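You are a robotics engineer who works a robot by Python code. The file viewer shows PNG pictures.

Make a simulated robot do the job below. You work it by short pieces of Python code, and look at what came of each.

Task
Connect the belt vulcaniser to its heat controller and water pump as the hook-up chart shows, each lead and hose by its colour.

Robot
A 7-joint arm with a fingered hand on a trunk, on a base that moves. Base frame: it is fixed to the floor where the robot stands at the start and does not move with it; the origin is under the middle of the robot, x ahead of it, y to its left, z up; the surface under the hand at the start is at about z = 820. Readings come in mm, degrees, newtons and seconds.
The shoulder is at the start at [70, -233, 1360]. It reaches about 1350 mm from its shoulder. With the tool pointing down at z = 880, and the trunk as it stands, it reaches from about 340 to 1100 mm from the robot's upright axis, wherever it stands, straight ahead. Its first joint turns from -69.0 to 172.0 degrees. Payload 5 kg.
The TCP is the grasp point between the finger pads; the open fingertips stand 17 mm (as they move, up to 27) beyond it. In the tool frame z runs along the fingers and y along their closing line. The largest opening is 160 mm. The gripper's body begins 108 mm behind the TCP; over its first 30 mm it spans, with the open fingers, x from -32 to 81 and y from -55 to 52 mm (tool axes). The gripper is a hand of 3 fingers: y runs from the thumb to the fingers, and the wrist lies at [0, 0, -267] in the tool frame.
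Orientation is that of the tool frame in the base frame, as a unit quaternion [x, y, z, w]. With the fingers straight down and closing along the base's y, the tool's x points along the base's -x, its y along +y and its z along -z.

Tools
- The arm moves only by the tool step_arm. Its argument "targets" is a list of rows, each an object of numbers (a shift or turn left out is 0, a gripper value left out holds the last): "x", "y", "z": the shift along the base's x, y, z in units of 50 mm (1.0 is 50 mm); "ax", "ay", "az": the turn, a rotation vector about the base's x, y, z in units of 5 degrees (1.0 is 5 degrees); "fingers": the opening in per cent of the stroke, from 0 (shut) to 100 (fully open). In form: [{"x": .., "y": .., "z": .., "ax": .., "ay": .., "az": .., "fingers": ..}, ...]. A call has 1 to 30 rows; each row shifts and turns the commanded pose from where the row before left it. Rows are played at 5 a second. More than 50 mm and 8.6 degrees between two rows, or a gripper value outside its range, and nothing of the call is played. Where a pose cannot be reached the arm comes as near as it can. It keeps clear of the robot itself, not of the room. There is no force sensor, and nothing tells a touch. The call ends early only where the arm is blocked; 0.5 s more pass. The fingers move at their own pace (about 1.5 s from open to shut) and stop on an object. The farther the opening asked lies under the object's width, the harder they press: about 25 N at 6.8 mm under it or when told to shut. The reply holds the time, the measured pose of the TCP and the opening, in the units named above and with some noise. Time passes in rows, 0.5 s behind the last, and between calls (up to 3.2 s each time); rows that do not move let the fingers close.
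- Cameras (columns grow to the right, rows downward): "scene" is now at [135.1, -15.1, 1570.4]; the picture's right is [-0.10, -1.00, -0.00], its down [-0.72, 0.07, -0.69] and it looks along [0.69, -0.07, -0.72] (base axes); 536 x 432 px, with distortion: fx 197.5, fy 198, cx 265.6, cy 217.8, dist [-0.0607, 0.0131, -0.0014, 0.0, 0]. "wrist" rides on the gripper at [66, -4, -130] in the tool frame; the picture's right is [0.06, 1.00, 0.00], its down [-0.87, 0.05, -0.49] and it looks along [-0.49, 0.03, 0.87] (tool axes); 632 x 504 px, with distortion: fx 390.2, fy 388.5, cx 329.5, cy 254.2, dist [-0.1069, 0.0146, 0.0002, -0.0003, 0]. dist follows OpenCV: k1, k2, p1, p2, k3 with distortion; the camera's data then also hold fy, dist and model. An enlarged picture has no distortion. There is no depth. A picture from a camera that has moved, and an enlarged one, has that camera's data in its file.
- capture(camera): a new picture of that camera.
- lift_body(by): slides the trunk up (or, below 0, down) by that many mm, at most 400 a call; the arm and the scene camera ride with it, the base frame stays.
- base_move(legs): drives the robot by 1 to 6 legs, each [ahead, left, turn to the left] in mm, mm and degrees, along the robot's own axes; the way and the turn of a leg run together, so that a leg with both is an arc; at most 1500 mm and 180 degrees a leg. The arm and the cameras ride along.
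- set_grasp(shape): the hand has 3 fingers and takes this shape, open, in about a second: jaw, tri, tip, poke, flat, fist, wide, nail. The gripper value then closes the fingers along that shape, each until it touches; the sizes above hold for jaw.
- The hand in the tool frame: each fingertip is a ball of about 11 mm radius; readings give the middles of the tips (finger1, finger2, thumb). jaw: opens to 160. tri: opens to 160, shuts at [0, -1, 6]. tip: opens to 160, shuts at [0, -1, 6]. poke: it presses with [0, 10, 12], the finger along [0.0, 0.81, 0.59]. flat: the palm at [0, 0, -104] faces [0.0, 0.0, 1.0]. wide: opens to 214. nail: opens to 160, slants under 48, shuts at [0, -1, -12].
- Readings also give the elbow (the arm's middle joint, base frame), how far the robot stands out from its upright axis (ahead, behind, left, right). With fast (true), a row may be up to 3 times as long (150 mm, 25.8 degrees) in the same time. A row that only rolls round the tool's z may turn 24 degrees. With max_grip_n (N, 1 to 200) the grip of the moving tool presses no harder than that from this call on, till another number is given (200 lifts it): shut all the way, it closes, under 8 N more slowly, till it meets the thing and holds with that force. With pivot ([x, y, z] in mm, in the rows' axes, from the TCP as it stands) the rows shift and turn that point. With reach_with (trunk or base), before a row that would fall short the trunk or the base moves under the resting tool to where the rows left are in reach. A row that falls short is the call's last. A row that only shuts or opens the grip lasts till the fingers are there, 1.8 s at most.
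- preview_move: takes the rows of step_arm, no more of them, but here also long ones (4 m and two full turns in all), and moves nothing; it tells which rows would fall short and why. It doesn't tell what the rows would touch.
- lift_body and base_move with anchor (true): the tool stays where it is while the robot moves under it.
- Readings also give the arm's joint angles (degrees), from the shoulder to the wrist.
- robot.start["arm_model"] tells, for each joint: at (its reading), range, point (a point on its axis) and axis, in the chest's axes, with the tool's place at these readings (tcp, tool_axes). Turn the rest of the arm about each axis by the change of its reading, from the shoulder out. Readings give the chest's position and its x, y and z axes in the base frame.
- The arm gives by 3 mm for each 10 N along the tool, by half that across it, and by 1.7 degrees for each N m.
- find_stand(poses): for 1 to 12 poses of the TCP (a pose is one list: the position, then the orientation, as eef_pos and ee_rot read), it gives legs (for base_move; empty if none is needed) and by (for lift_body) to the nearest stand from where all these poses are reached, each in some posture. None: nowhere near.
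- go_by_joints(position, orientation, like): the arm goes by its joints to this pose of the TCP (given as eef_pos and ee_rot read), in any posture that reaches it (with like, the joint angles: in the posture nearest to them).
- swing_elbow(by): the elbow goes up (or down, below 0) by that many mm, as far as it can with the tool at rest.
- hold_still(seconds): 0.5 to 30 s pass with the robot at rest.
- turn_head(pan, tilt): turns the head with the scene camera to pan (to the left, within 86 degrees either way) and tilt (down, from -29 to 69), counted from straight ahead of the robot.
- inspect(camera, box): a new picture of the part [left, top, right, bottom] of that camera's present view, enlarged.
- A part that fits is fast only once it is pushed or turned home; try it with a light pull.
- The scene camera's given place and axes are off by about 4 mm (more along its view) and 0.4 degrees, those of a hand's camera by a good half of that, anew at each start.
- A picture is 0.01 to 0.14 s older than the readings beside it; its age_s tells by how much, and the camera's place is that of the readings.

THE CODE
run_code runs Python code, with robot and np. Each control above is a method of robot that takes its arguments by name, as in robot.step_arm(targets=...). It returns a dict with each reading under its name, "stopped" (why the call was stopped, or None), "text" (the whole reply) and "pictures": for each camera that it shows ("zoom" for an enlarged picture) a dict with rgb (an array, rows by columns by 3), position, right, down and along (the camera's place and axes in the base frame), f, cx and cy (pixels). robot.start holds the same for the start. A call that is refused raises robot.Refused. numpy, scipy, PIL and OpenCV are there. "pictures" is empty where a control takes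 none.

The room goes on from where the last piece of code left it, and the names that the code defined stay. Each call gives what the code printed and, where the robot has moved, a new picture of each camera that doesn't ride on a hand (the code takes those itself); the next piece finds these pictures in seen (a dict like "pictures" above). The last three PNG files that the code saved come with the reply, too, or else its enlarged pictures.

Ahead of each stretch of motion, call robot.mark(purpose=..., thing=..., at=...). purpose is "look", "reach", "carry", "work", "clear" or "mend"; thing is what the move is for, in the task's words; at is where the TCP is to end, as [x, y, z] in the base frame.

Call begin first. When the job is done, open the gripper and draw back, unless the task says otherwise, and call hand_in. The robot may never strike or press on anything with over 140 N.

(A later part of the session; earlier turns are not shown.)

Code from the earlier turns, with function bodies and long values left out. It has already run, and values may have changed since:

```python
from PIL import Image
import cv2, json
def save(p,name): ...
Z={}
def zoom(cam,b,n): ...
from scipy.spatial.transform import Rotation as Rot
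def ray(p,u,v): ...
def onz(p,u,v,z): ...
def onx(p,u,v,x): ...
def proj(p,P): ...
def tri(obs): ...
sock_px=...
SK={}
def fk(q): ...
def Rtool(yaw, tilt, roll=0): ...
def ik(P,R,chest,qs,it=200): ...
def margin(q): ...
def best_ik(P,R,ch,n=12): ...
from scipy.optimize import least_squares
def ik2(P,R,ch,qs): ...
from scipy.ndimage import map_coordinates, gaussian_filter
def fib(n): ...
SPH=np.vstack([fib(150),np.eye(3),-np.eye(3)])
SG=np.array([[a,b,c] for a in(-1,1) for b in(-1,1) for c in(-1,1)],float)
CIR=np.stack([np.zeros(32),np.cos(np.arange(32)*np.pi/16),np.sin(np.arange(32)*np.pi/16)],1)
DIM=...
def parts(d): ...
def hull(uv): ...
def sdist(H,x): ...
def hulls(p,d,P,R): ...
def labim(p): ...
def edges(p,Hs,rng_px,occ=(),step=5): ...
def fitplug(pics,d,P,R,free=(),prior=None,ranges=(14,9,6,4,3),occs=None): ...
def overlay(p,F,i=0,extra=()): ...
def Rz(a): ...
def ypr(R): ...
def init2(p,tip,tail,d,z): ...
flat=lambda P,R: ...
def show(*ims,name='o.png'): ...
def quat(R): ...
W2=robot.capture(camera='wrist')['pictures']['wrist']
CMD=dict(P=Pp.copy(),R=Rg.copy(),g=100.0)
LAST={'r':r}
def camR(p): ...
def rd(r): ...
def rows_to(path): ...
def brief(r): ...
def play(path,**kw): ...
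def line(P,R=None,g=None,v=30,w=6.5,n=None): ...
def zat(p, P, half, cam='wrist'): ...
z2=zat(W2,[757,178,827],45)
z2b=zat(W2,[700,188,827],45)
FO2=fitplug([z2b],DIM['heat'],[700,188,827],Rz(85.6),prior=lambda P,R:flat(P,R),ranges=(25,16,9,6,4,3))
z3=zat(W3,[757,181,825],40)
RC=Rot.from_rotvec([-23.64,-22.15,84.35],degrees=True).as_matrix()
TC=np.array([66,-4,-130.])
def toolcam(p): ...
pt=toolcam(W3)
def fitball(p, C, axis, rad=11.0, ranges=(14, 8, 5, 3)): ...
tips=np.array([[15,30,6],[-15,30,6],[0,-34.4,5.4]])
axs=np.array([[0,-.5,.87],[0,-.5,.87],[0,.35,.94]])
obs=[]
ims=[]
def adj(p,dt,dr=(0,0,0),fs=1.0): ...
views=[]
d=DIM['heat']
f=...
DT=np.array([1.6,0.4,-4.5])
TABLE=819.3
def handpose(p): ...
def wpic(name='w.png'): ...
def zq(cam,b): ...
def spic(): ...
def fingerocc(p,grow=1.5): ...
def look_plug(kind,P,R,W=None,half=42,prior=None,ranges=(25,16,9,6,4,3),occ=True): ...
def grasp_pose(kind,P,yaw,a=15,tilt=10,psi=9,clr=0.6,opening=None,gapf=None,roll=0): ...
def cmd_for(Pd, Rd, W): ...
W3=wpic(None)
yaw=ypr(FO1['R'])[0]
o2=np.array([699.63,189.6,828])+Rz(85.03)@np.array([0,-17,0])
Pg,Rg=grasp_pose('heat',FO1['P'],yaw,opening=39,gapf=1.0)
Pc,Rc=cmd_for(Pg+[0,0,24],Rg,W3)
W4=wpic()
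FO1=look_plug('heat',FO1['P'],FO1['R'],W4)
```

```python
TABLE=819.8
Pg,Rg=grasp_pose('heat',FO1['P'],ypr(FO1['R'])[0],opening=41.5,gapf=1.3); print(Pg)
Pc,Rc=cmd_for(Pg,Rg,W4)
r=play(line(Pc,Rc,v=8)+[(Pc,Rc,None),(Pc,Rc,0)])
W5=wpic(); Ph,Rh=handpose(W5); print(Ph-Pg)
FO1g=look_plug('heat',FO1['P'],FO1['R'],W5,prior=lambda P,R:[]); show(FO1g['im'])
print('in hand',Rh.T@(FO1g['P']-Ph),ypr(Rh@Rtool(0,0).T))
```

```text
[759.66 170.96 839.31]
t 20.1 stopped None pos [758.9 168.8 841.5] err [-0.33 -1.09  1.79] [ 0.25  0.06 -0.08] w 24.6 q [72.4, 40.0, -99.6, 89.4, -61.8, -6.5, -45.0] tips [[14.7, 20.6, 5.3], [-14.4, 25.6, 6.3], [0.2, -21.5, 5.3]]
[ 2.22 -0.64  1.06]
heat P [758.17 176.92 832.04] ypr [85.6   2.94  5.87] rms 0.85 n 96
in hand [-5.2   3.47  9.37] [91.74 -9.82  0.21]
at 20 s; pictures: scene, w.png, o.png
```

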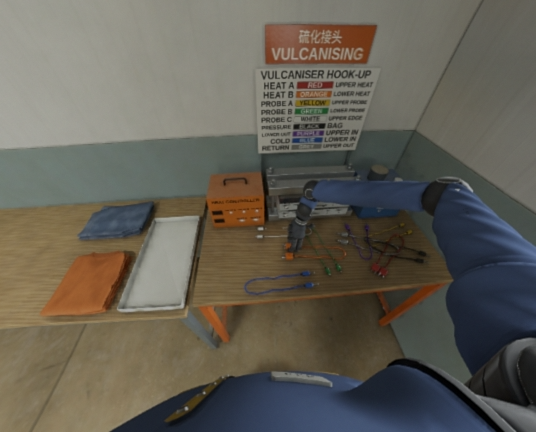

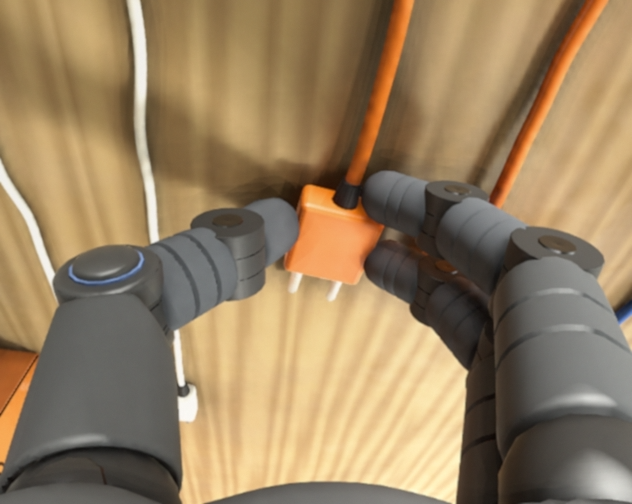

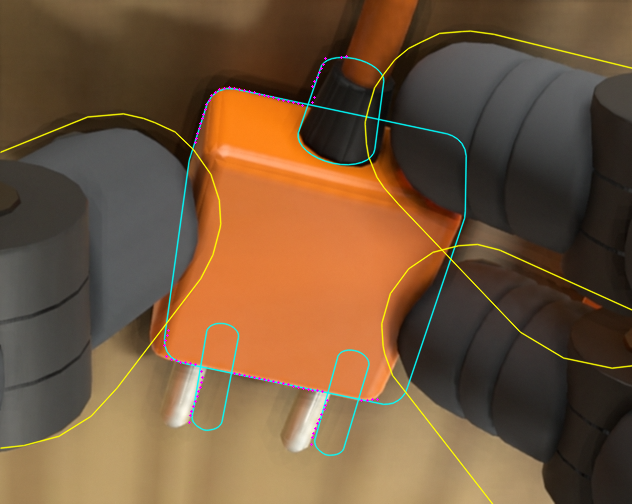

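```python
def score(z,d,P,R,oc):
    Hs=hulls(z,d,P,R); lab=labim(z); tot=0; cnt=0
    for j,(h,e,l,n) in enumerate(Hs):
        c=np.r_[0,np.cumsum(l)]; s=np.arange(0,c[-1],4); i=np.searchsorted(c,s,side='right')-1
        x=h[i]+e[i]*((s-c[i])/l[i])[:,None]; nn=n[i]; ok=np.ones(len(x),bool)
        for k,H2 in enumerate(Hs):
            if k!=j: ok&=sdist(H2,x)>3
        for H2 in oc: ok&=sdist(H2,x)>2
        x,nn=x[ok],nn[ok]
        if not len(x): continue
        a,b=x+nn*1.5,x-nn*1.5
        g=np.linalg.norm(np.stack([map_coordinates(lab[...,ch],[a[:,1],a[:,0]],order=1,mode='nearest')-map_coordinates(lab[...,ch],[b[:,1],b[:,0]],order=1,mode='nearest') for ch in range(3)],1),axis=1)
        tot+=np.minimum(g,10).sum(); cnt+=len(x)
    return tot/max(cnt,1)
def kpfit(z,kind,P,R,kps,prior):
    # kps: (model point, pixel)
    def un(x): return P+x[:3],Rot.from_rotvec(x[3:],degrees=True).as_matrix()@R
    def f(x):
        P_,R_=un(x); return np.r_[np.concatenate([proj(z,P_+R_@np.array(m,float))[0]-q for m,q in kps]),x[:3]*.3,x[3:]*.3,prior(P_,R_)]
    return un(least_squares(f,np.zeros(6)).x)
def refit(F,kps=None,prior=lambda P,R:[],ranges=(9,6,4,3),P=None,R=None):
    z=F['z']; kind=F['kind']; P=F['P'] if P is None else P; R=F['R'] if R is None else R
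    if kps: P,R=kpfit(z,kind,np.array(P,float),R,kps,prior)
    oc=fingerocc(z,0.3); G=fitplug([z],DIM[kind],P,R,prior=prior,ranges=ranges,occs=[oc]); G.update(im=overlay(z,G,0,oc),z=z,kind=kind)
    print(kind,'P',G['P'],'ypr',ypr(G['R']),'rms',round(G['rms'],2),'n',G['n'],'score',round(score(z,G['d'],G['P'],G['R'],oc),2)); return G
G=refit(FO1g,[((36,-9.5,0),(176,416)),((36,9.5,0),(295,440)),((-27.5,0,0),(366,75))],P=FO1['P'],R=FO1['R'])
show(G['im'])
def tips_in_plug(G,W):
    Ph,Rh=handpose(W); return (np.array(LAST['r']['fingertips'])@Rh.T+Ph-G['P'])@G['R']
print(tips_in_plug(G,W5))
r=robot.hold_still(seconds=0.5); brief(r); LAST['r']=r
```

```text
heat P [759.43 179.01 829.12] ypr [79.49  1.06  0.29] rms 0.55 n 148 score 8.12
[[-25.82  13.29   3.05]
 [  1.22  24.32   7.48]
 [ -2.95 -24.8    5.98]]
t 20.6 stopped None pos [758.8 168.9 841.5] err [-0.43 -0.99  1.79] [ 0.16 -0.03 -0.01] w 25.3 q [72.4, 40.1, -99.6, 89.6, -61.7, -6.6, -45.0] tips [[14.9, 19.7, 4.8], [-15.1, 26.8, 6.3], [-0.2, -20.6, 4.4]]
at 21 s; pictures: scene, o.png
```

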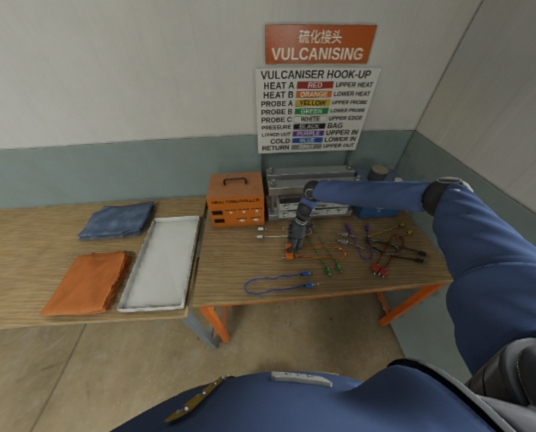

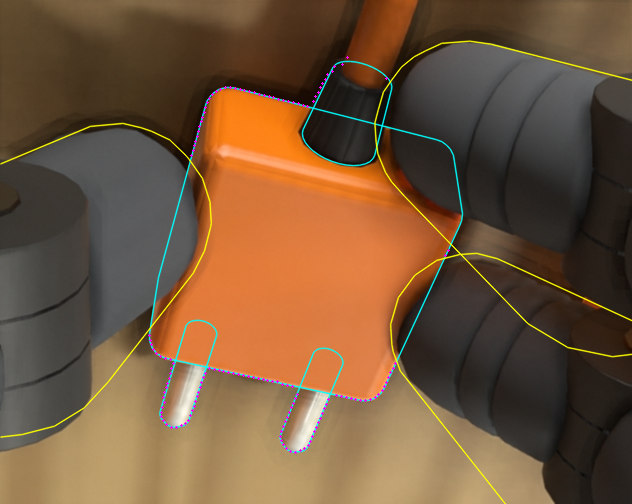

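```python
from scipy.interpolate import CubicSpline, PchipInterpolator
from scipy.spatial.transform import Slerp
def curve(pts,R=None,g=None,v=30,w=7.5,turn=(0.0,1.0),gat=0.0,dyaw=None,ease=3):
    """smooth path from CMD through pts; orientation changes over the share 'turn' of the way"""
    Pts=np.vstack([CMD['P']]+[np.array(p,float) for p in pts]); R0=CMD['R']; R=R0 if R is None else R
    t=np.r_[0,np.cumsum(np.linalg.norm(np.diff(Pts,axis=0),axis=1)+1e-3)]
    sp=PchipInterpolator(t,Pts,axis=0); u=np.linspace(0,t[-1],600); X=sp(u)
    # yaw about z first, the rest as a small lean
    y0=ypr(R0@Rtool(0,0).T)[0]; y1=ypr(R@Rtool(0,0).T)[0]
    dy=(y1-y0+180)%360-180
    if dyaw is not None: dy+=360*np.round((dyaw-dy)/360)
    A=Rz(-y0)@R0; B=Rz(-y1)@R; rv=Rot.from_matrix(B@A.T).as_rotvec()
    k=np.clip((u/t[-1]-turn[0])/(turn[1]-turn[0]),0,1); k=0.5*k+0.5*k*k*(3-2*k)
    ang=np.hypot(dy,np.degrees(np.linalg.norm(rv)))
    c=np.r_[0,np.cumsum(np.maximum(np.linalg.norm(np.diff(X,axis=0),axis=1)/v,np.diff(k)*ang/w))]
    n=max(2,int(np.ceil(c[-1]+ease*0.7))); e=min(ease,n/2)
    wts=np.minimum(1,np.minimum((np.arange(n)+.75)/e,(n-np.arange(n)-.25)/e)); 
    while wts.sum()<c[-1]: n+=1; e=min(ease,n/2); wts=np.minimum(1,np.minimum((np.arange(n)+.75)/e,(n-np.arange(n)-.25)/e))
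    s=np.cumsum(wts)/wts.sum()*c[-1]; out=[]
    for si in s:
        ui=np.interp(si,c,u); ki=np.interp(si,c,k)
        out.append((sp(ui),Rz(y0+dy*ki)@Rot.from_rotvec(rv*ki).as_matrix()@A,g if ui/t[-1]>=gat else None))
    return out
def inhand(F,W):
    Ph,Rh=handpose(W); return Rh.T@(F['P']-Ph),Rh.T@F['R']
def hand_for(Pp,Rp,IH): Rh=Rp@IH[1].T; return np.array(Pp,float)-Rh@IH[0],Rh
def preview(path):
    for i in range(0,1):
        r=robot.preview_move(targets=rows_to(path[:30])); print(r['text'][:400])
W5=wpic(None); z=zat(W5,G['P'],42); G['z']=z; G=refit(G,ranges=(16,9,6,4,3)); IH=inhand(G,W5); print(tips_in_plug(G,W5))
Pd,Rd=hand_for([855,172,888],Rz(0),IH); Pc,Rc=cmd_for(Pd,Rd,W5); Pc=Pc+[0,0,1.5]
path=curve([CMD['P']+[2,0,25],[800,165,895],Pc],Rc,turn=(0.12,0.95),v=22)
print(len(path)); preview(path)
robot.mark(purpose='carry',thing='orange lead to LOWER HEAT',at=(Pd+[55,0,0]).tolist())
r=play(path)
W6=wpic(); Ph,Rh=handpose(W6)
F=look_plug('heat',Ph+Rh@IH[0],Rh@IH[1],W6,prior=lambda P,R:[],ranges=(12,9,6,4,3)); F=refit(F); show(F['im']); print(tips_in_plug(F,W6))
```

```text
heat P [758.92 178.92 829.82] ypr [79.39  1.1  -1.23] rms 0.45 n 141 score 8.19
[[-25.7   11.74   3.01]
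 [  1.81  24.98   7.53]
 [ -2.64 -24.5    5.6 ]]
15
every row is in reach
fingertips at the last pose, as now bent (base frame): [[827.0, 183.0, 892.0], [854.0, 197.0, 896.0], [850.0, 146.0, 895.0]]
t 23.9 stopped None pos [843.8 166.8 899.9] err [-0.48 -0.05  0.76] [ 0.14  0.05 -0.05] w 25.3 q [70.8, 38.3, -88.7, 88.4, -68.4, -20.3, 32.9] tips [[14.9, 19.7, 4.8], [-15.1, 26.8, 6.3], [-0.2, -20.6, 4.4]]
heat P [852.32 171.94 887.29] ypr [ 0.26 -0.85 -0.47] rms 0.52 n 138
heat P [852.28 171.94 887.36] ypr [ 0.26 -0.77 -0.42] rms 0.51 n 148 score 9.41
[[-26.5   11.53   5.03]
 [  1.14  24.63   9.16]
 [ -3.55 -24.83   6.96]]
at 24 s; pictures: scene, w.png, o.png
```

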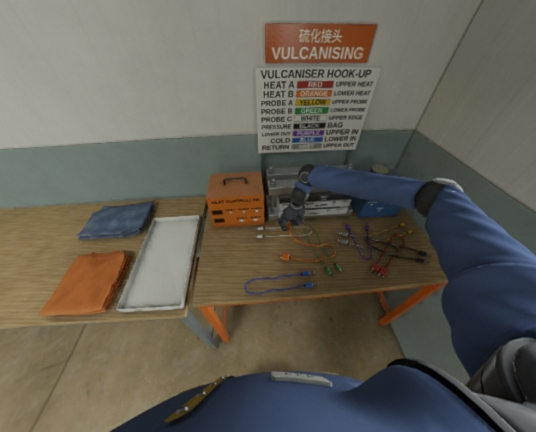

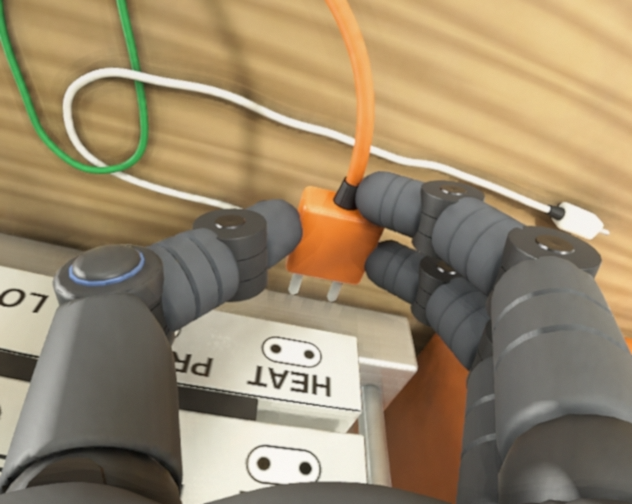

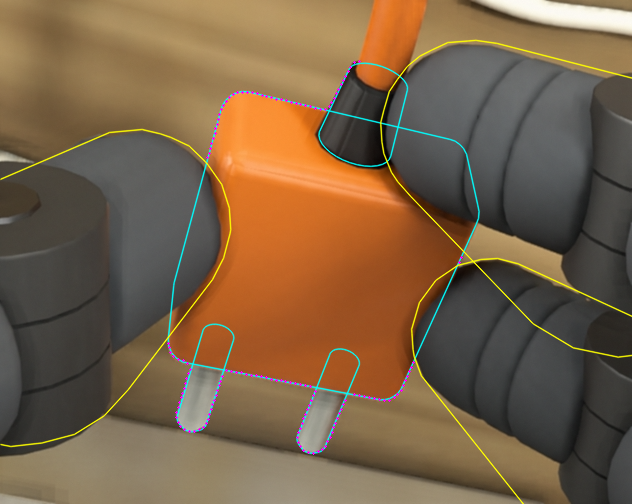

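```python
from scipy import ndimage as ndi
DEV={k:('ctl' if k in('PA','PB','PC','HA','HB') else 'pump' if k in('PR','CO','RE') else 'vul') for k in SK}
KIND={k:('heat' if k in('HA','HB','UH','LH') else 'probe' if k in('PA','PB','PC','UP','UE','LP') else 'hose') for k in SK}
def rectify(z,C,half=26,res=0.125,yaw=0):
    t=np.arange(-half,half+1e-6,res); a,b=np.meshgrid(-t,-t)
    X=C+a[...,None]*(Rz(yaw)@[0,1,0])+b[...,None]*np.array([0,0,1.])
    uv=proj(z,X.reshape(-1,3)).reshape(len(t),len(t),2).astype(np.float32)
    return cv2.remap(z['rgb'],uv[...,0],uv[...,1],cv2.INTER_LINEAR,borderValue=(128,128,128)),X,uv
def holes(z,C,kind,tol=9):
    im,X,uv=rectify(z,np.array(C,float)); g=gaussian_filter(im.astype(float).mean(2),1.5); n=len(g); res=.125
    rr={'hose':3.6,'heat':2.9,'probe':2.2}[kind]/res
    yy,xx=np.mgrid[-80:81,-80:81]; r_=np.hypot(xx,yy)
    ring=(r_>rr*1.45)&(r_<rr*2.0); k=ring/ring.sum()-(r_<rr*.7)/(r_<rr*.7).sum()
    resp=cv2.filter2D(g,-1,k); out=[]; Y,Xx=np.mgrid[:n,:n]
    offs=[-76,76] if kind=='heat' else [0]
    rs=sum(np.roll(resp,-o,1) for o in offs); rs[np.hypot(Y-n//2,Xx-n//2)>tol/res]=-1e9
    j0,i0=np.unravel_index(rs.argmax(),rs.shape)
    for o in offs:
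        i,j=float(i0+o),float(j0)
        for it in range(4):
            d=np.hypot(Y-j,Xx-i); lo=np.percentile(g[d<rr*.6],30); hi=np.median(g[(d>rr*1.45)&(d<rr*1.9)])
            w=np.clip(((lo+.55*(hi-lo))-g)/(.3*max(hi-lo,1)),0,1)*(d<rr*1.5)
            if w.sum()<1: break
            i,j=(w*Xx).sum()/w.sum(),(w*Y).sum()/w.sum()
        px=[map_coordinates(uv[...,c],[[j],[i]],order=1)[0] for c in (0,1)]
        rad=np.sqrt(w.sum()/np.pi)*res
        out.append(dict(px=np.array(px),rad=rad,con=hi-lo)); cv2.drawMarker(im,(int(round(i)),int(round(j))),(255,0,255),cv2.MARKER_CROSS,14,1)
    return out,cv2.resize(im,(208,208),interpolation=cv2.INTER_AREA)
OBS=[]  # (view id, camera, picture data, socket, hole index, pixel)
def strip(z): return {k:v for k,v in z.items() if k not in('rgb','_lab')}
def observe(vid,cam,z,k,tol=9,keep=True,C=None):
    hs,im=holes(z,SK[k] if C is None else C,KIND[k],tol)
    for i,h in enumerate(hs):
        if keep and h['con']>25: OBS.append((vid,cam,strip(z),k,i,h['px']))
    print(vid,k,[(round(h['rad'],2),round(h['con'])) for h in hs],end='; '); cv2.putText(im,vid+' '+k,(2,14),0,.5,(0,0,255),1); return im
def tile(ims,n=8,name='o.png'):
    ims=ims+[np.zeros_like(ims[0])]*(-len(ims)%n if len(ims)>n else 0)
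    Image.fromarray(np.vstack([np.hstack(ims[i:i+n]) for i in range(0,len(ims),n)])).save(name)
ims=[]
for k,(n,u,v) in sock_px.items(): ims.append(observe('S0','scene',Z[n],k))
for k,n in (('LO','c0b'),('LI','c0b'),('UO','c0b'),('UI','c0b'),('RE','c0c'),('CO','c0a'),('PR','c0a')):
    ims.append(observe('W0','wrist',adj(Z[n],DT),k,tol=14,C=SK[k]+[0,0,4]))
for k in ('LH','UH'): ims.append(observe('W6','wrist',zat(W6,SK[k],26),k,tol=14))
S=spic()
for k in ('PA','PB','PC','HA','HB','PR','CO','RE','LI','LO','UI','UO','UE'): ims.append(observe('S6','scene',zat(S,SK[k],30,'scene'),k))
tile(ims)
```

```text
S0 PA [(np.float64(1.88), 143)]; S0 PB [(np.float64(1.91), 141)]; S0 PC [(np.float64(1.93), 142)]; S0 HA [(np.float64(2.51), 151), (np.float64(2.52), 152)]; S0 HB [(np.float64(2.51), 151), (np.float64(2.52), 153)]; S0 UH [(np.float64(2.56), 146), (np.float64(2.57), 149)]; S0 UP [(np.float64(1.91), 138)]; S0 UE [(np.float64(1.93), 132)]; S0 UI [(np.float64(3.42), 132)]; S0 UO [(np.float64(3.42), 128)]; S0 BAG [(np.float64(3.45), 134)]; S0 LH [(np.float64(2.5), 147), (np.float64(2.48), 150)]; S0 LP [(np.float64(1.9), 131)]; S0 LI [(np.float64(3.38), 130)]; S0 LO [(np.float64(3.37), 129)]; S0 PR [(np.float64(3.38), 150)]; S0 CO [(np.float64(3.42), 148)]; S0 RE [(np.float64(3.47), 148)]; W0 LO [(np.float64(3.67), 171)]; W0 LI [(np.float64(3.66), 172)]; W0 UO [(np.float64(3.69), 172)]; W0 UI [(np.float64(3.68), 177)]; W0 RE [(np.float64(3.64), 203)]; W0 CO [(np.float64(3.63), 200)]; W0 PR [(np.float64(3.61), 207)]; W6 LH [(np.float64(2.88), 194), (np.float64(2.89), 172)]; W6 UH [(np.float64(2.85), 203), (np.float64(2.89), 189)]; S6 PA [(np.float64(1.9), 135)]; S6 PB [(np.float64(1.91), 135)]; S6 PC [(np.float64(1.91), 135)]; S6 HA [(np.float64(2.45), 149), (np.float64(2.46), 149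)]; S6 HB [(np.float64(2.48), 151), (np.float64(2.55), 144)]; S6 PR [(np.float64(3.27), 138)]; S6 CO [(np.float64(3.21), 140)]; S6 RE [(np.float64(3.48), 1)]; S6 LI [(np.float64(3.24), 146)]; S6 LO [(np.float64(3.16), 152)]; S6 UI [(np.float64(3.32), 149)]; S6 UO [(np.float64(3.37), 146)]; S6 UE [(np.float64(1.99), 105)];
at 24 s; pictures: o.png
```

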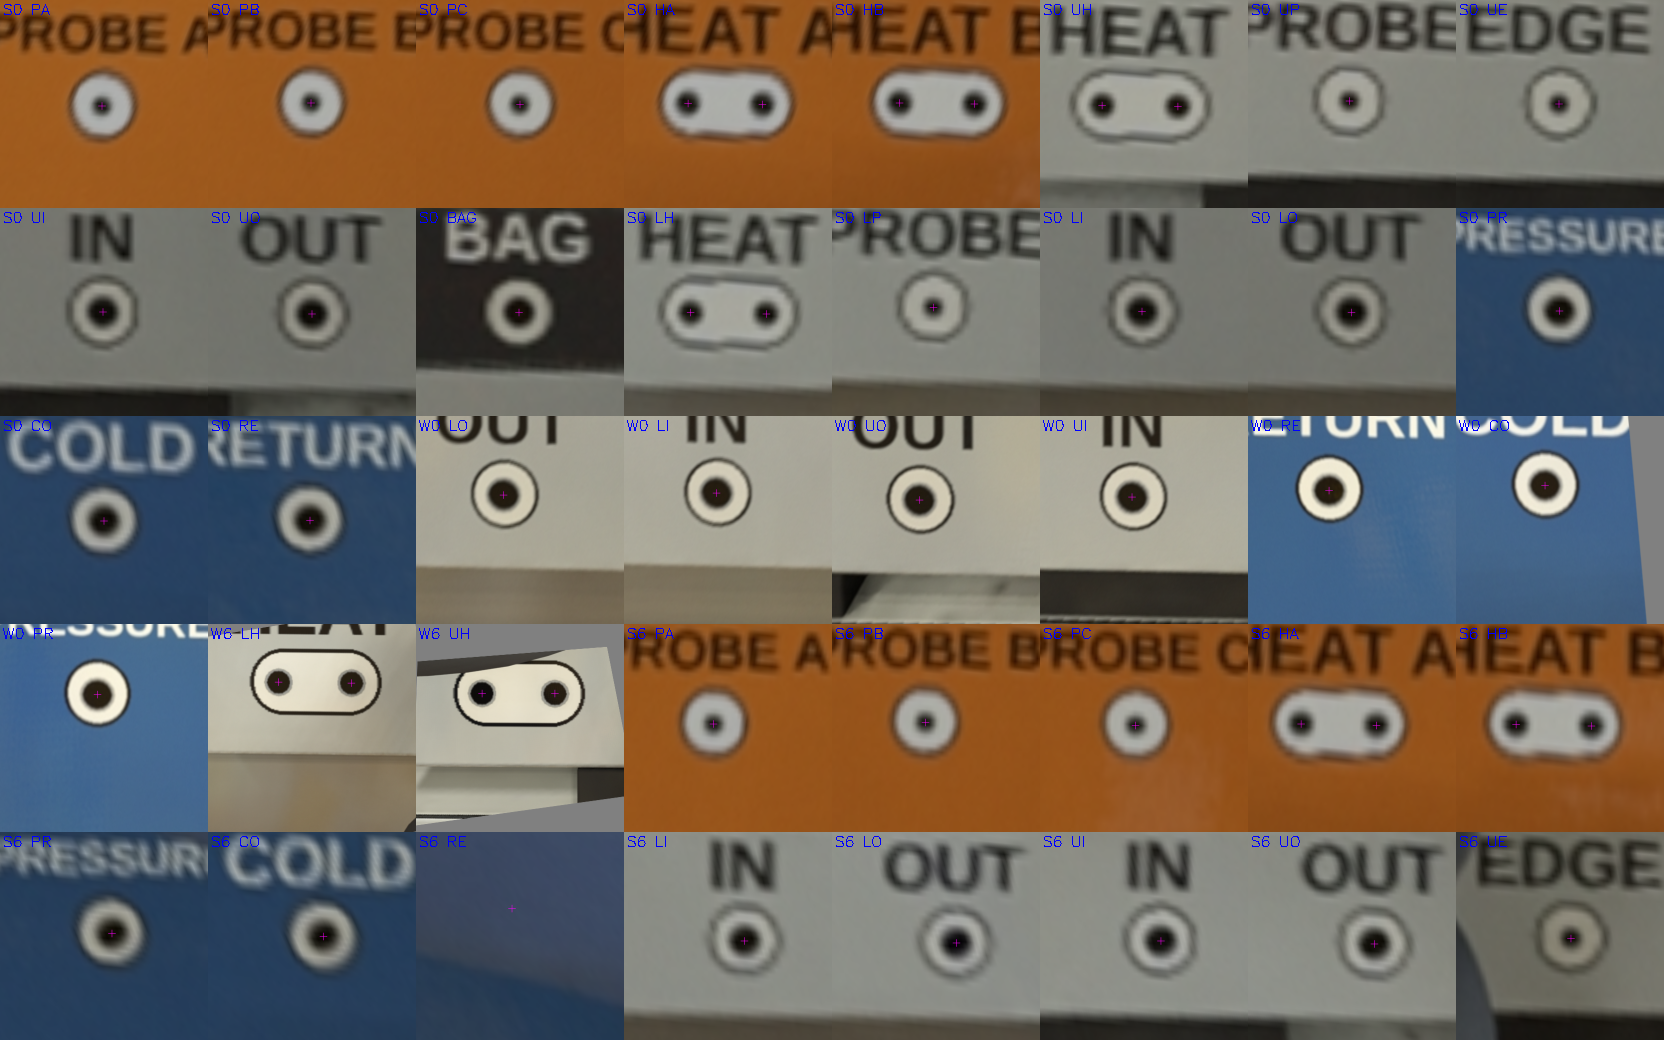

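```python
KS=list(SK); PLN={'ctl':[925.,0.],'vul':[928.,0.],'pump':[917.,0.]}; YC={'ctl':400.,'vul':10.,'pump':-410.}
def bundle(verbose=True):
    vids=sorted({o[0] for o in OBS}); vi={v:i for i,v in enumerate(vids)}; devs=list(PLN)
    x0=np.r_[np.array([PLN[d] for d in devs]).ravel(),np.array([SK[k][1:] for k in KS]).ravel(),np.zeros(12),9.5,np.zeros(6*len(vids))]
    C=np.array([o[2]['position'] for o in OBS]); RM=np.array([camR(o[2]) for o in OBS])
    XY=np.array([((o[5][0]-o[2]['cx'])/o[2]['f'],(o[5][1]-o[2]['cy'])/o[2]['f']) for o in OBS])
    V=np.array([vi[o[0]] for o in OBS]); CW=np.array([o[1]=='wrist' for o in OBS]).astype(int); KI=np.array([KS.index(o[3]) for o in OBS])
    DI=np.array([devs.index(DEV[k]) for k in KS]); SGN=np.array([(1-2*o[4])*(KIND[o[3]]=='heat') for o in OBS]); yc=np.array([YC[d] for d in devs])
    sig=np.where(CW,0.3/2300,0.3/1150)
    def pts(x):
        pl=x[:6].reshape(3,2); s=x[6:42].reshape(18,2); return np.c_[pl[DI,0]-np.tan(np.radians(pl[DI,1]))*(s[:,0]-yc[DI]),s],np.radians(pl[DI,1])
    def f(x):
        S,a=pts(x); X=S[KI]+(SGN*x[54])[:,None]*np.c_[-np.sin(a[KI]),np.cos(a[KI]),0*KI]
        g=x[42:54].reshape(2,6); pv=x[55:].reshape(-1,6); e=g[CW]+pv[V]
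        c=np.einsum('nij,ni->nj',RM,X-C)-e[:,:3]; c=Rot.from_rotvec(-e[:,3:],degrees=True).apply(c)
        dist=np.linalg.norm(c,axis=1); r=(c[:,:2]/c[:,2:]-XY)/np.hypot(sig,0.06/dist)[:,None]; f.r=(c[:,:2]/c[:,2:]-XY)*dist[:,None]
        return np.r_[r.ravel(),g[0]/[3,3,6,.4,.4,.4],g[1]/[.7,.7,1,.25,.25,.25],(x[54]-9.5)/.03,(pv/[.4,.4,.4,.06,.06,.06]).ravel()]
    s=least_squares(f,x0,loss='soft_l1',f_scale=2); x=s.x; f(x); S,a=pts(x)
    for i,d in enumerate(devs): PLN[d]=x[2*i:2*i+2].tolist()
    for i,k in enumerate(KS): SK[k]=S[i]
    BA.update(g=x[42:54].reshape(2,6),pv={v:x[55+6*i:61+6*i] for v,i in vi.items()})
    if verbose:
        print({d:np.round(v,2).tolist() for d,v in PLN.items()},'sp',round(x[54],2)); print(BA['g']); print('res mm',np.sqrt((f.r**2).mean()).round(3),np.abs(f.r).max().round(2))
        if verbose>1:
            for k in KS: print(k,SK[k],end=' ')
            print(); print({v:np.round(p,2).tolist() for v,p in BA['pv'].items()})
BA={}
bundle(2)
def fine(F,W,prior=lambda P,R:[],ranges=(8,5,4,3)):
    kind=F['kind']; d=DIM[kind]
    zs=[zat(W,F['P']+F['R']@[d['L']/2+d['Lp']*.2,0,0],24),zat(W,F['P']+F['R']@[-d['L']/4,0,0],24)]
    ocs=[fingerocc(z,0.3) for z in zs]; G=fitplug(zs,d,F['P'],F['R'],prior=prior,ranges=ranges,occs=ocs)
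    G.update(kind=kind,z=F['z'],zs=zs,im=np.hstack([overlay(z,G,i,ocs[i]) for i,z in enumerate(zs)]))
    print('fine',kind,'P',G['P'],'ypr',ypr(G['R']),'rms',round(G['rms'],2),'n',G['n']); return G
F2=fine(F,W6); show(F2['im']); print(tips_in_plug(F2,W6))
```

```text
{'ctl': [938.87, -0.88], 'vul': [930.49, -1.23], 'pump': [921.46, -1.19]} sp 9.49
[[ 0.21 -2.11  3.15  0.39 -0.12  0.11]
 [ 0.05 -0.09 -0.04 -0.03 -0.02  0.14]]
res mm 0.064 0.23
PA [940.13 482.09 939.57] PB [939.03 410.18 939.33] PC [937.92 338.38 939.06] HA [939.29 427.18 869.36] HB [938.06 347.28 869.09] UH [933.97 172.29 951.89] UP [932.47 102.32 952.02] UE [931.18  42.31 952.18] UI [928.18 -97.55 952.56] UO [ 926.79 -162.5   952.7 ] BAG [929.57 -32.59 996.41] LH [933.97 172.25 889.87] LP [932.47 102.25 890.08] LI [928.61 -77.58 890.61] LO [ 927.11 -147.47  890.74] PR [ 922.98 -337.09  931.18] CO [ 921.52 -406.87  881.42] RE [ 920.07 -476.62  931.36] 
{'S0': [0.0, -0.04, -0.01, 0.01, -0.0, -0.01], 'S6': [0.0, 0.0, 0.02, -0.0, -0.0, 0.02], 'W0': [-0.04, 0.01, -0.02, -0.0, -0.01, 0.01], 'W6': [0.05, -0.04, 0.01, 0.0, 0.01, 0.0]}
fine heat P [851.87 171.85 888.11] ypr [ 0.35 -0.4  -0.08] rms 0.69 n 278
[[-26.11  11.68   4.03]
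 [  1.52  24.76   8.26]
 [ -3.23 -24.7    6.33]]
at 24 s; pictures: o.png
```

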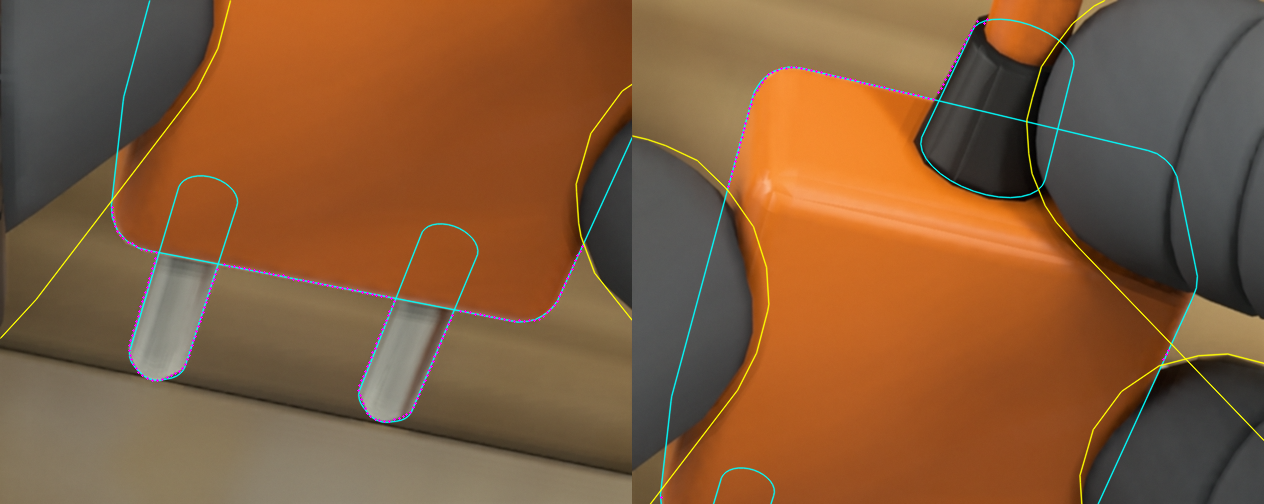

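```python
def parts(d):
    h=np.array([d['L'],d['W'],d['H']])/2-d['r']
    out=[(SG[:,None]*h+SPH[None]*d['r']).reshape(-1,3)]
    for s in ([0] if d['sp']==0 else [-d['sp'],d['sp']]):
        x0=d['L']/2; x1=x0+d['Lp']; rp=d['rp']
        out.append(np.vstack([CIR*rp+[x0,s,0],CIR*rp+[x1-rp,s,0],SPH*rp+[x1-rp,s,0]]))
    out.append(np.vstack([CIR*d['rc']+[-d['L']/2,0,0],CIR*d['rc2']+[-d['L']/2-d['Lc'],0,0]]))
    return out
DIM['heat'].update(Lp=19.3,rp=2.35)
zs=[adj(z2,DT),adj(z3,DT),FO1['z']]
Fm=fitplug(zs,DIM['heat'],FO1['P'],FO1['R'],free=('L','W','H','r','Lp','rp','rc','rc2'),ranges=(8,5,4,3),occs=[[],[],[]]); print(Fm['P'],ypr(Fm['R']),Fm['rms'],{k:round(float(v),2) for k,v in Fm['d'].items()})
def sockpose(k,gap):   # plug pose with the pin tip 'gap' mm before the face
    d=DIM[KIND[k]]; R=Rz(PLN[DEV[k]][1]); return SK[k]-R@[d['L']/2+d['Lp']+gap,0,0],R
def misalign(F,k):
    d=DIM[KIND[k]]; R=Rz(PLN[DEV[k]][1]); tip=F['P']+F['R']@[d['L']/2+d['Lp'],0,0]; e=R.T@(tip-SK[k])
    print(k,'tip - socket (along, left, up)',e,'angles',ypr(R.T@F['R'])); return e
DIM['heat'].update({k:float(Fm['d'][k]) for k in ('r','Lp','rp','rc','rc2')})
F2=fine(F2,W6); misalign(F2,'LH'); IH=inhand(F2,W6)
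Pd,Rd=hand_for(*sockpose('LH',6),IH); Pc,Rc=cmd_for(Pd,Rd,W6)
r=play(curve([Pc],Rc,v=15,ease=2))
W7=wpic(); Ph,Rh=handpose(W7); print(Ph-Pd)
F=dict(F2,P=Ph+Rh@IH[0],R=Rh@IH[1]); F=fine(F,W7); misalign(F,'LH')
im=observe('W7','wrist',zat(W7,SK['LH'],26),'LH',tol=3,keep=False); show(F['im'],im)
```

```text
[757.08 179.16 829.36] [82.59  0.53 -0.22] 0.672199152756252 {'L': 36.39, 'W': 33.91, 'H': 17.7, 'r': 3.3, 'Lp': 18.69, 'rp': 2.32, 'sp': 9.5, 'Lc': 9.5, 'rc': 4.89, 'rc2': 3.95}
fine heat P [851.74 171.84 888.26] ypr [-0.01 -1.53 -0.64] rms 0.56 n 280
LH tip - socket (along, left, up) [-45.54  -1.4   -0.62] angles [ 1.22 -1.53 -0.64]
t 25.3 stopped None pos [884.  167.7 902.3] err [-0.02 -0.53  1.39] [-0.1  -0.01 -0.04] w 25.3 q [71.6, 35.0, -88.0, 80.6, -69.2, -17.1, 30.2] tips [[14.9, 19.7, 4.8], [-15.1, 26.8, 6.3], [-0.2, -20.6, 4.4]]
[ 1.75 -0.1   1.24]
fine heat P [893.02 173.05 891.16] ypr [-1.12 -0.14 -0.39] rms 0.57 n 279
LH tip - socket (along, left, up) [-4.27 -0.01  1.38] angles [ 0.11 -0.14 -0.39]
W7 LH [(np.float64(2.96), 106), (np.float64(2.99), 97)];
at 25 s; pictures: scene, w.png, o.png
```

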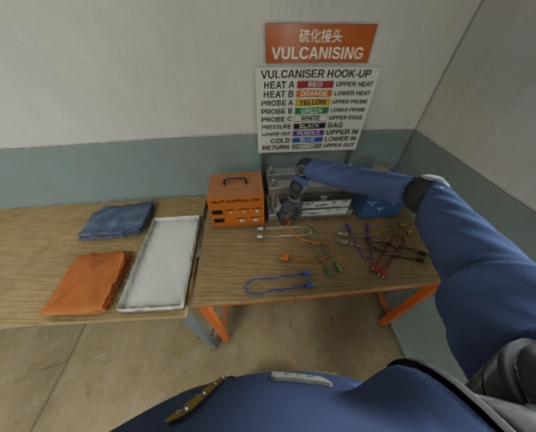

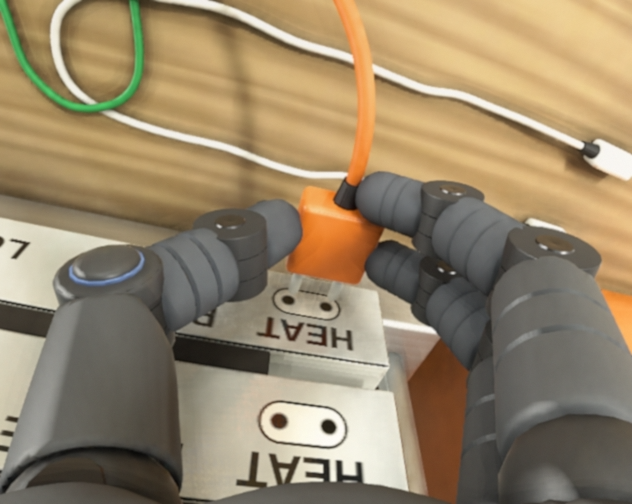

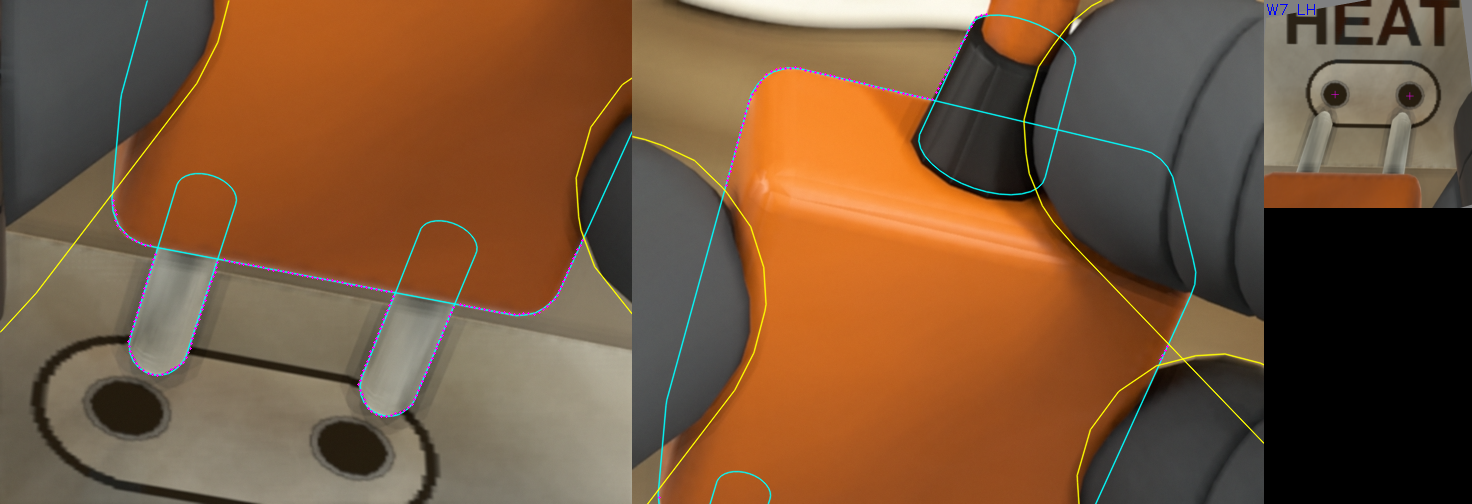

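```python
def seen_socket(W,k,tol=3):
    z=zat(W,SK[k],26); hs,im=holes(z,SK[k],KIND[k],tol); R=Rz(PLN[DEV[k]][1]); n=R[:,0]; X=[]
    for h in hs:
        o,d=ray(z,*h['px']); X.append(o+d*((SK[k]-o)@n)/(d@n))
    e=R.T@(np.mean(X,0)-SK[k]); print(k,'seen socket - map',e,'con',[round(h['con']) for h in hs],'rad',[round(float(h['rad']),2) for h in hs]); return e,im
e,_=seen_socket(W7,'LH'); e2,_=seen_socket(W7,'UH'); e3,_=seen_socket(W6,'LH') if False else (0,0)
W7=wpic(None); Ph,Rh=handpose(W7); IH=inhand(F,W7); print(Ph-Pd)
robot.mark(purpose='work',thing='orange lead into LOWER HEAT',at=hand_for(*sockpose('LH',-19),IH)[0].tolist())
Pd,Rd=hand_for(*sockpose('LH',3),IH); Pc,Rc=cmd_for(Pd+[0,e[1],e[2]],Rd,W7); n=Rz(PLN['vul'][1])[:,0]
path=[(Pc+n*s,Rc,None) for s in (0,2,4.5,8,12,16,19.5,22,23)]
r=play(path)
W8=wpic(); Ph,Rh=handpose(W8); print(Ph-Pd)
F=dict(F,P=Ph+Rh@IH[0],R=Rh@IH[1]); misalign(F,'LH'); z=zat(W8,F['P']+[10,0,0],34); show(z['rgb'],overlay(z,dict(d=DIM['heat'],P=sockpose('LH',-18.7)[0],R=Rz(-1.23))))
```

```text
LH seen socket - map [-0.   -1.13  2.21] con [110, 101] rad [2.96, 2.99]
UH seen socket - map [ 0.   -1.09  1.72] con [198, 144] rad [2.93, 2.99]
[ 1.75 -0.1   1.24]
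t 27.2 stopped None pos [903.7 167.5 902.4] err [-4.6  0.9  0.6] [-0.08  0.36  0.12] w 25.3 q [72.0, 33.6, -87.7, 76.3, -69.1, -15.2, 27.7] tips [[15.3, 21.6, 4.9], [-15.1, 26.8, 6.3], [-0.2, -20.6, 4.4]]
[17.59 -0.63  1.11]
LH tip - socket (along, left, up) [14.52 -0.19  0.82] angles [0.03 0.4  0.18]
at 27 s; pictures: scene, w.png, o.png
```

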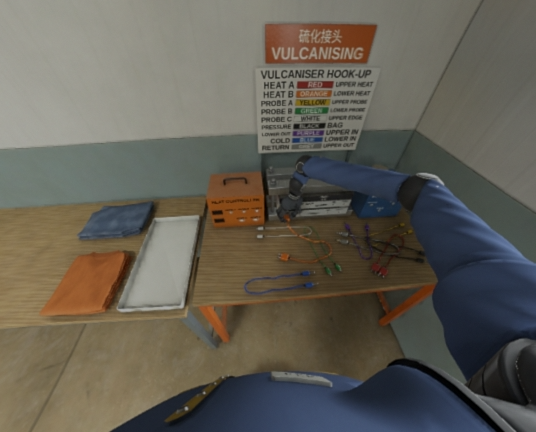

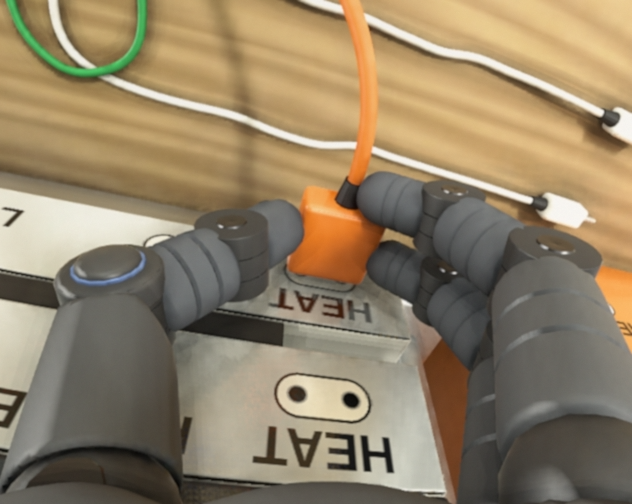

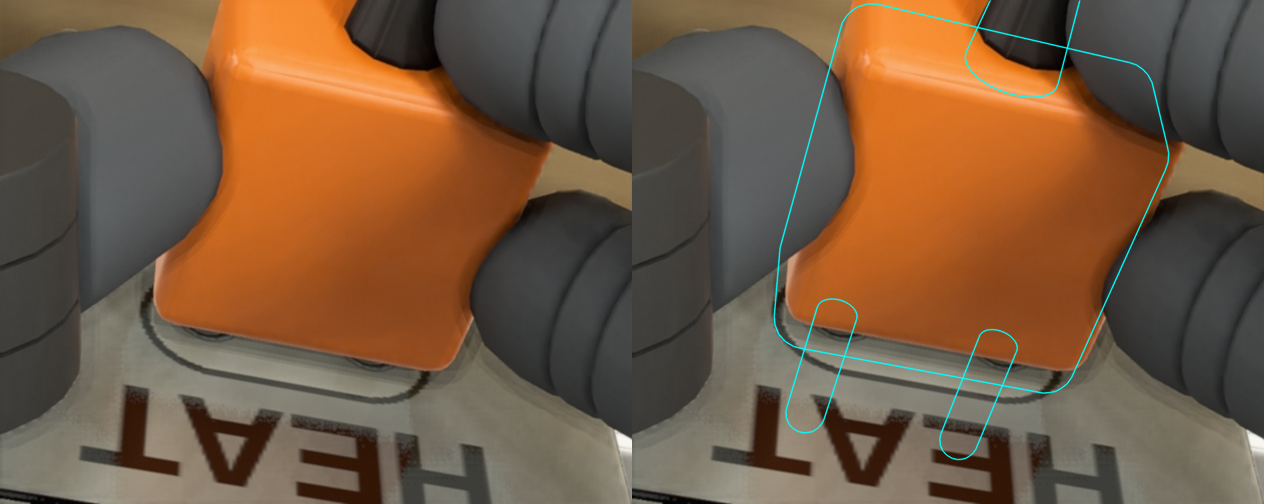

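```python
def reloc(W,keys,tol=5,verbose=True):
    """shift of the camera (base axes) that puts the seen sockets on the map"""
    A=np.eye(3)/1.3**2; b=np.zeros(3); rays=[]; ims=[]
    for k in keys:
        z=zat(W,SK[k],26); hs,im=holes(z,SK[k],KIND[k],tol); ims.append(im); R=Rz(PLN[DEV[k]][1])
        for i,h in enumerate(hs):
            if h['con']<40 or abs(h['rad']-{'hose':3.68,'heat':2.92,'probe':2.25}[KIND[k]])>0.35: print('bad hole',k,i,round(h['con']),round(h['rad'],2)); continue
            X=SK[k]+R[:,1]*(1-2*i)*9.5*(KIND[k]=='heat'); o,d=ray(z,*h['px']); M=np.eye(3)-np.outer(d,d)
            A+=M/0.06**2; b+=M@(X-o)/0.06**2; rays.append((M,X-o))
    t=np.linalg.solve(A,b)
    if verbose: print('reloc',keys,t,'res',[round(float(np.linalg.norm(M@(v-t))),2) for M,v in rays],'sd',np.sqrt(np.diag(np.linalg.inv(A))))
    return t,ims
W8b=wpic(None); print(W8b['position']-W8['position'])
t,ims=reloc(W8b,['UH'])
F8=fine(dict(F),W8b,ranges=(14,9,6,4,3)); misalign(dict(F8,P=F8['P']+t),'LH'); print(tips_in_plug(F8,W8b))
S=spic(); s=zat(S,SK['LH']+[-20,0,60],60,'scene'); save(s,'s.png'); show(F8['im'],*ims)
```

```text
[0. 0. 0.]
reloc ['UH'] [-0.62 -0.66 -0.45] res [0.03, 0.04] sd [0.48 0.14 0.3 ]
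fine heat P [911.42 173.06 891.04] ypr [-0.99  0.2   0.18] rms 0.62 n 203
LH tip - socket (along, left, up) [13.52 -0.2   0.59] angles [0.24 0.2  0.18]
[[-26.27  12.82   4.42]
 [  2.2   24.14   8.23]
 [ -2.47 -25.3    5.75]]
at 27 s; pictures: s.png, o.png
```

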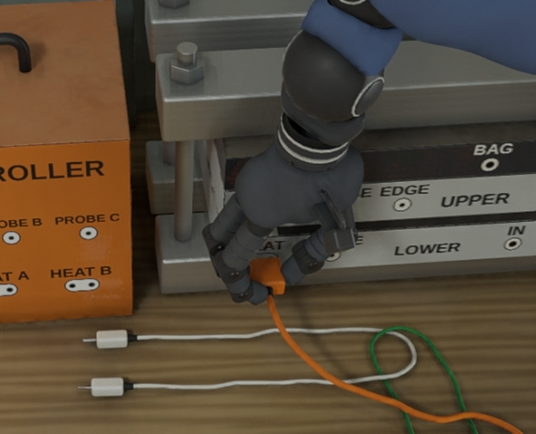

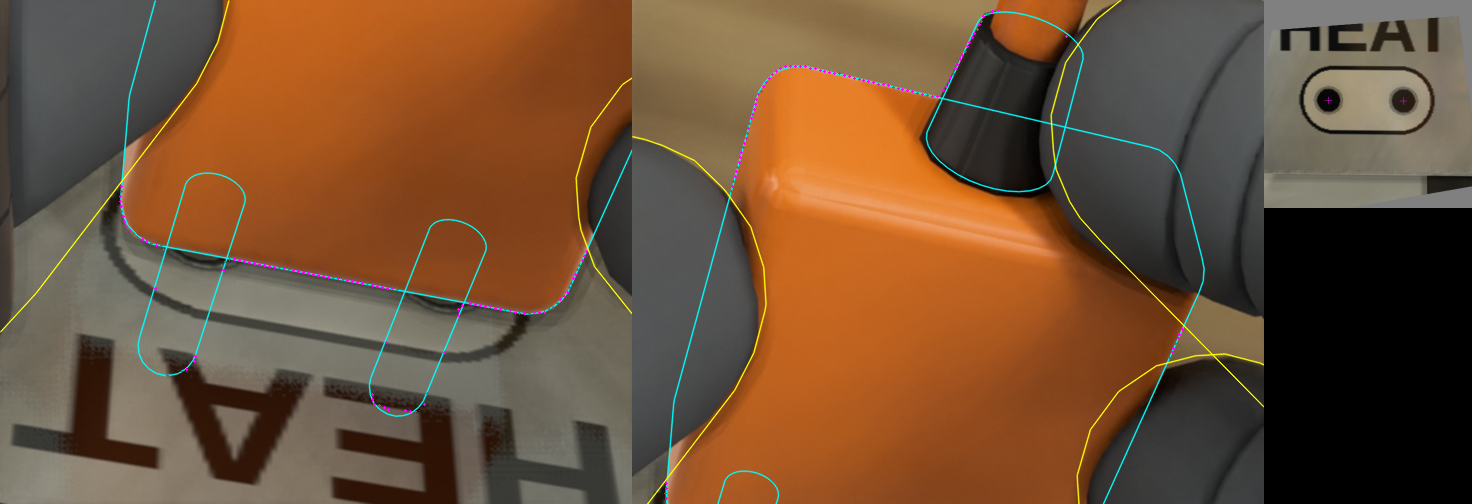

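```python
def body_only(kind): return dict(DIM[kind],nopin=True)
_parts=parts
def parts(d):
    o=_parts(d)
    return [o[0],o[-1]] if d.get('nopin') else o
def seated_fit(k,W,F,t=np.zeros(3),held=True):
    kind=KIND[k]; d=body_only(kind); R0_=Rz(PLN[DEV[k]][1]); P0=F['P']
    zs=[zat(W,P0+R0_@[d['L']/4,0,0],26),zat(W,P0+R0_@[-d['L']/4,0,0],26)]; ocs=[fingerocc(z,0.3) for z in zs]
    pr=lambda P,R:np.r_[(R0_.T@(P+t+R@[d['L']/2+8,0,0]-SK[k]))[1:]*3,Rot.from_matrix(R0_.T@R).as_rotvec(degrees=True)*1.5]
    G=fitplug(zs,d,P0,F['R'],prior=pr,ranges=(30,18,9,6,4,3),occs=ocs); G.update(kind=kind,z=zs[0],im=np.hstack([overlay(z,G,i,ocs[i]) for i,z in enumerate(zs)]))
    e=R0_.T@(G['P']+t+G['R']@[d['L']/2,0,0]-SK[k]); print(k,'face of plug - socket',e,'angles',ypr(R0_.T@G['R']),'rms',round(G['rms'],2),'n',G['n']); G['gap']=-e[0]; return G
IH8=inhand(F8,W8b)
r=play([(CMD['P']+n*s,CMD['R'],None) for s in (2,4)])
W9=wpic(); Ph,Rh=handpose(W9); t,ims=reloc(W9,['UH'])
F9=seated_fit('LH',W9,dict(P=Ph+Rh@IH8[0],R=Rh@IH8[1]),t); print(tips_in_plug(F9,W9)); show(F9['im'],*ims)
```

```text
t 28.0 stopped None pos [909.2 166.4 902.4] err [-3.1  -0.12  0.6 ] [-0.08  0.36  0.12] w 25.4 q [72.0, 33.2, -87.7, 75.4, -69.0, -15.0, 27.2] tips [[15.3, 21.6, 4.9], [-15.2, 27.9, 6.9], [0.1, -19.7, 4.1]]
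reloc ['UH'] [-1.01 -0.13  0.91] res [0.04, 0.04] sd [0.46 0.14 0.3 ]
LH face of plug - socket [-0.5  -0.24  0.32] angles [-0.04  0.29 -0.06] rms 0.49 n 195
[[-26.22  12.43   4.33]
 [  2.15  24.98   7.71]
 [ -2.81 -24.81   5.83]]
at 28 s; pictures: scene, w.png, o.png
```

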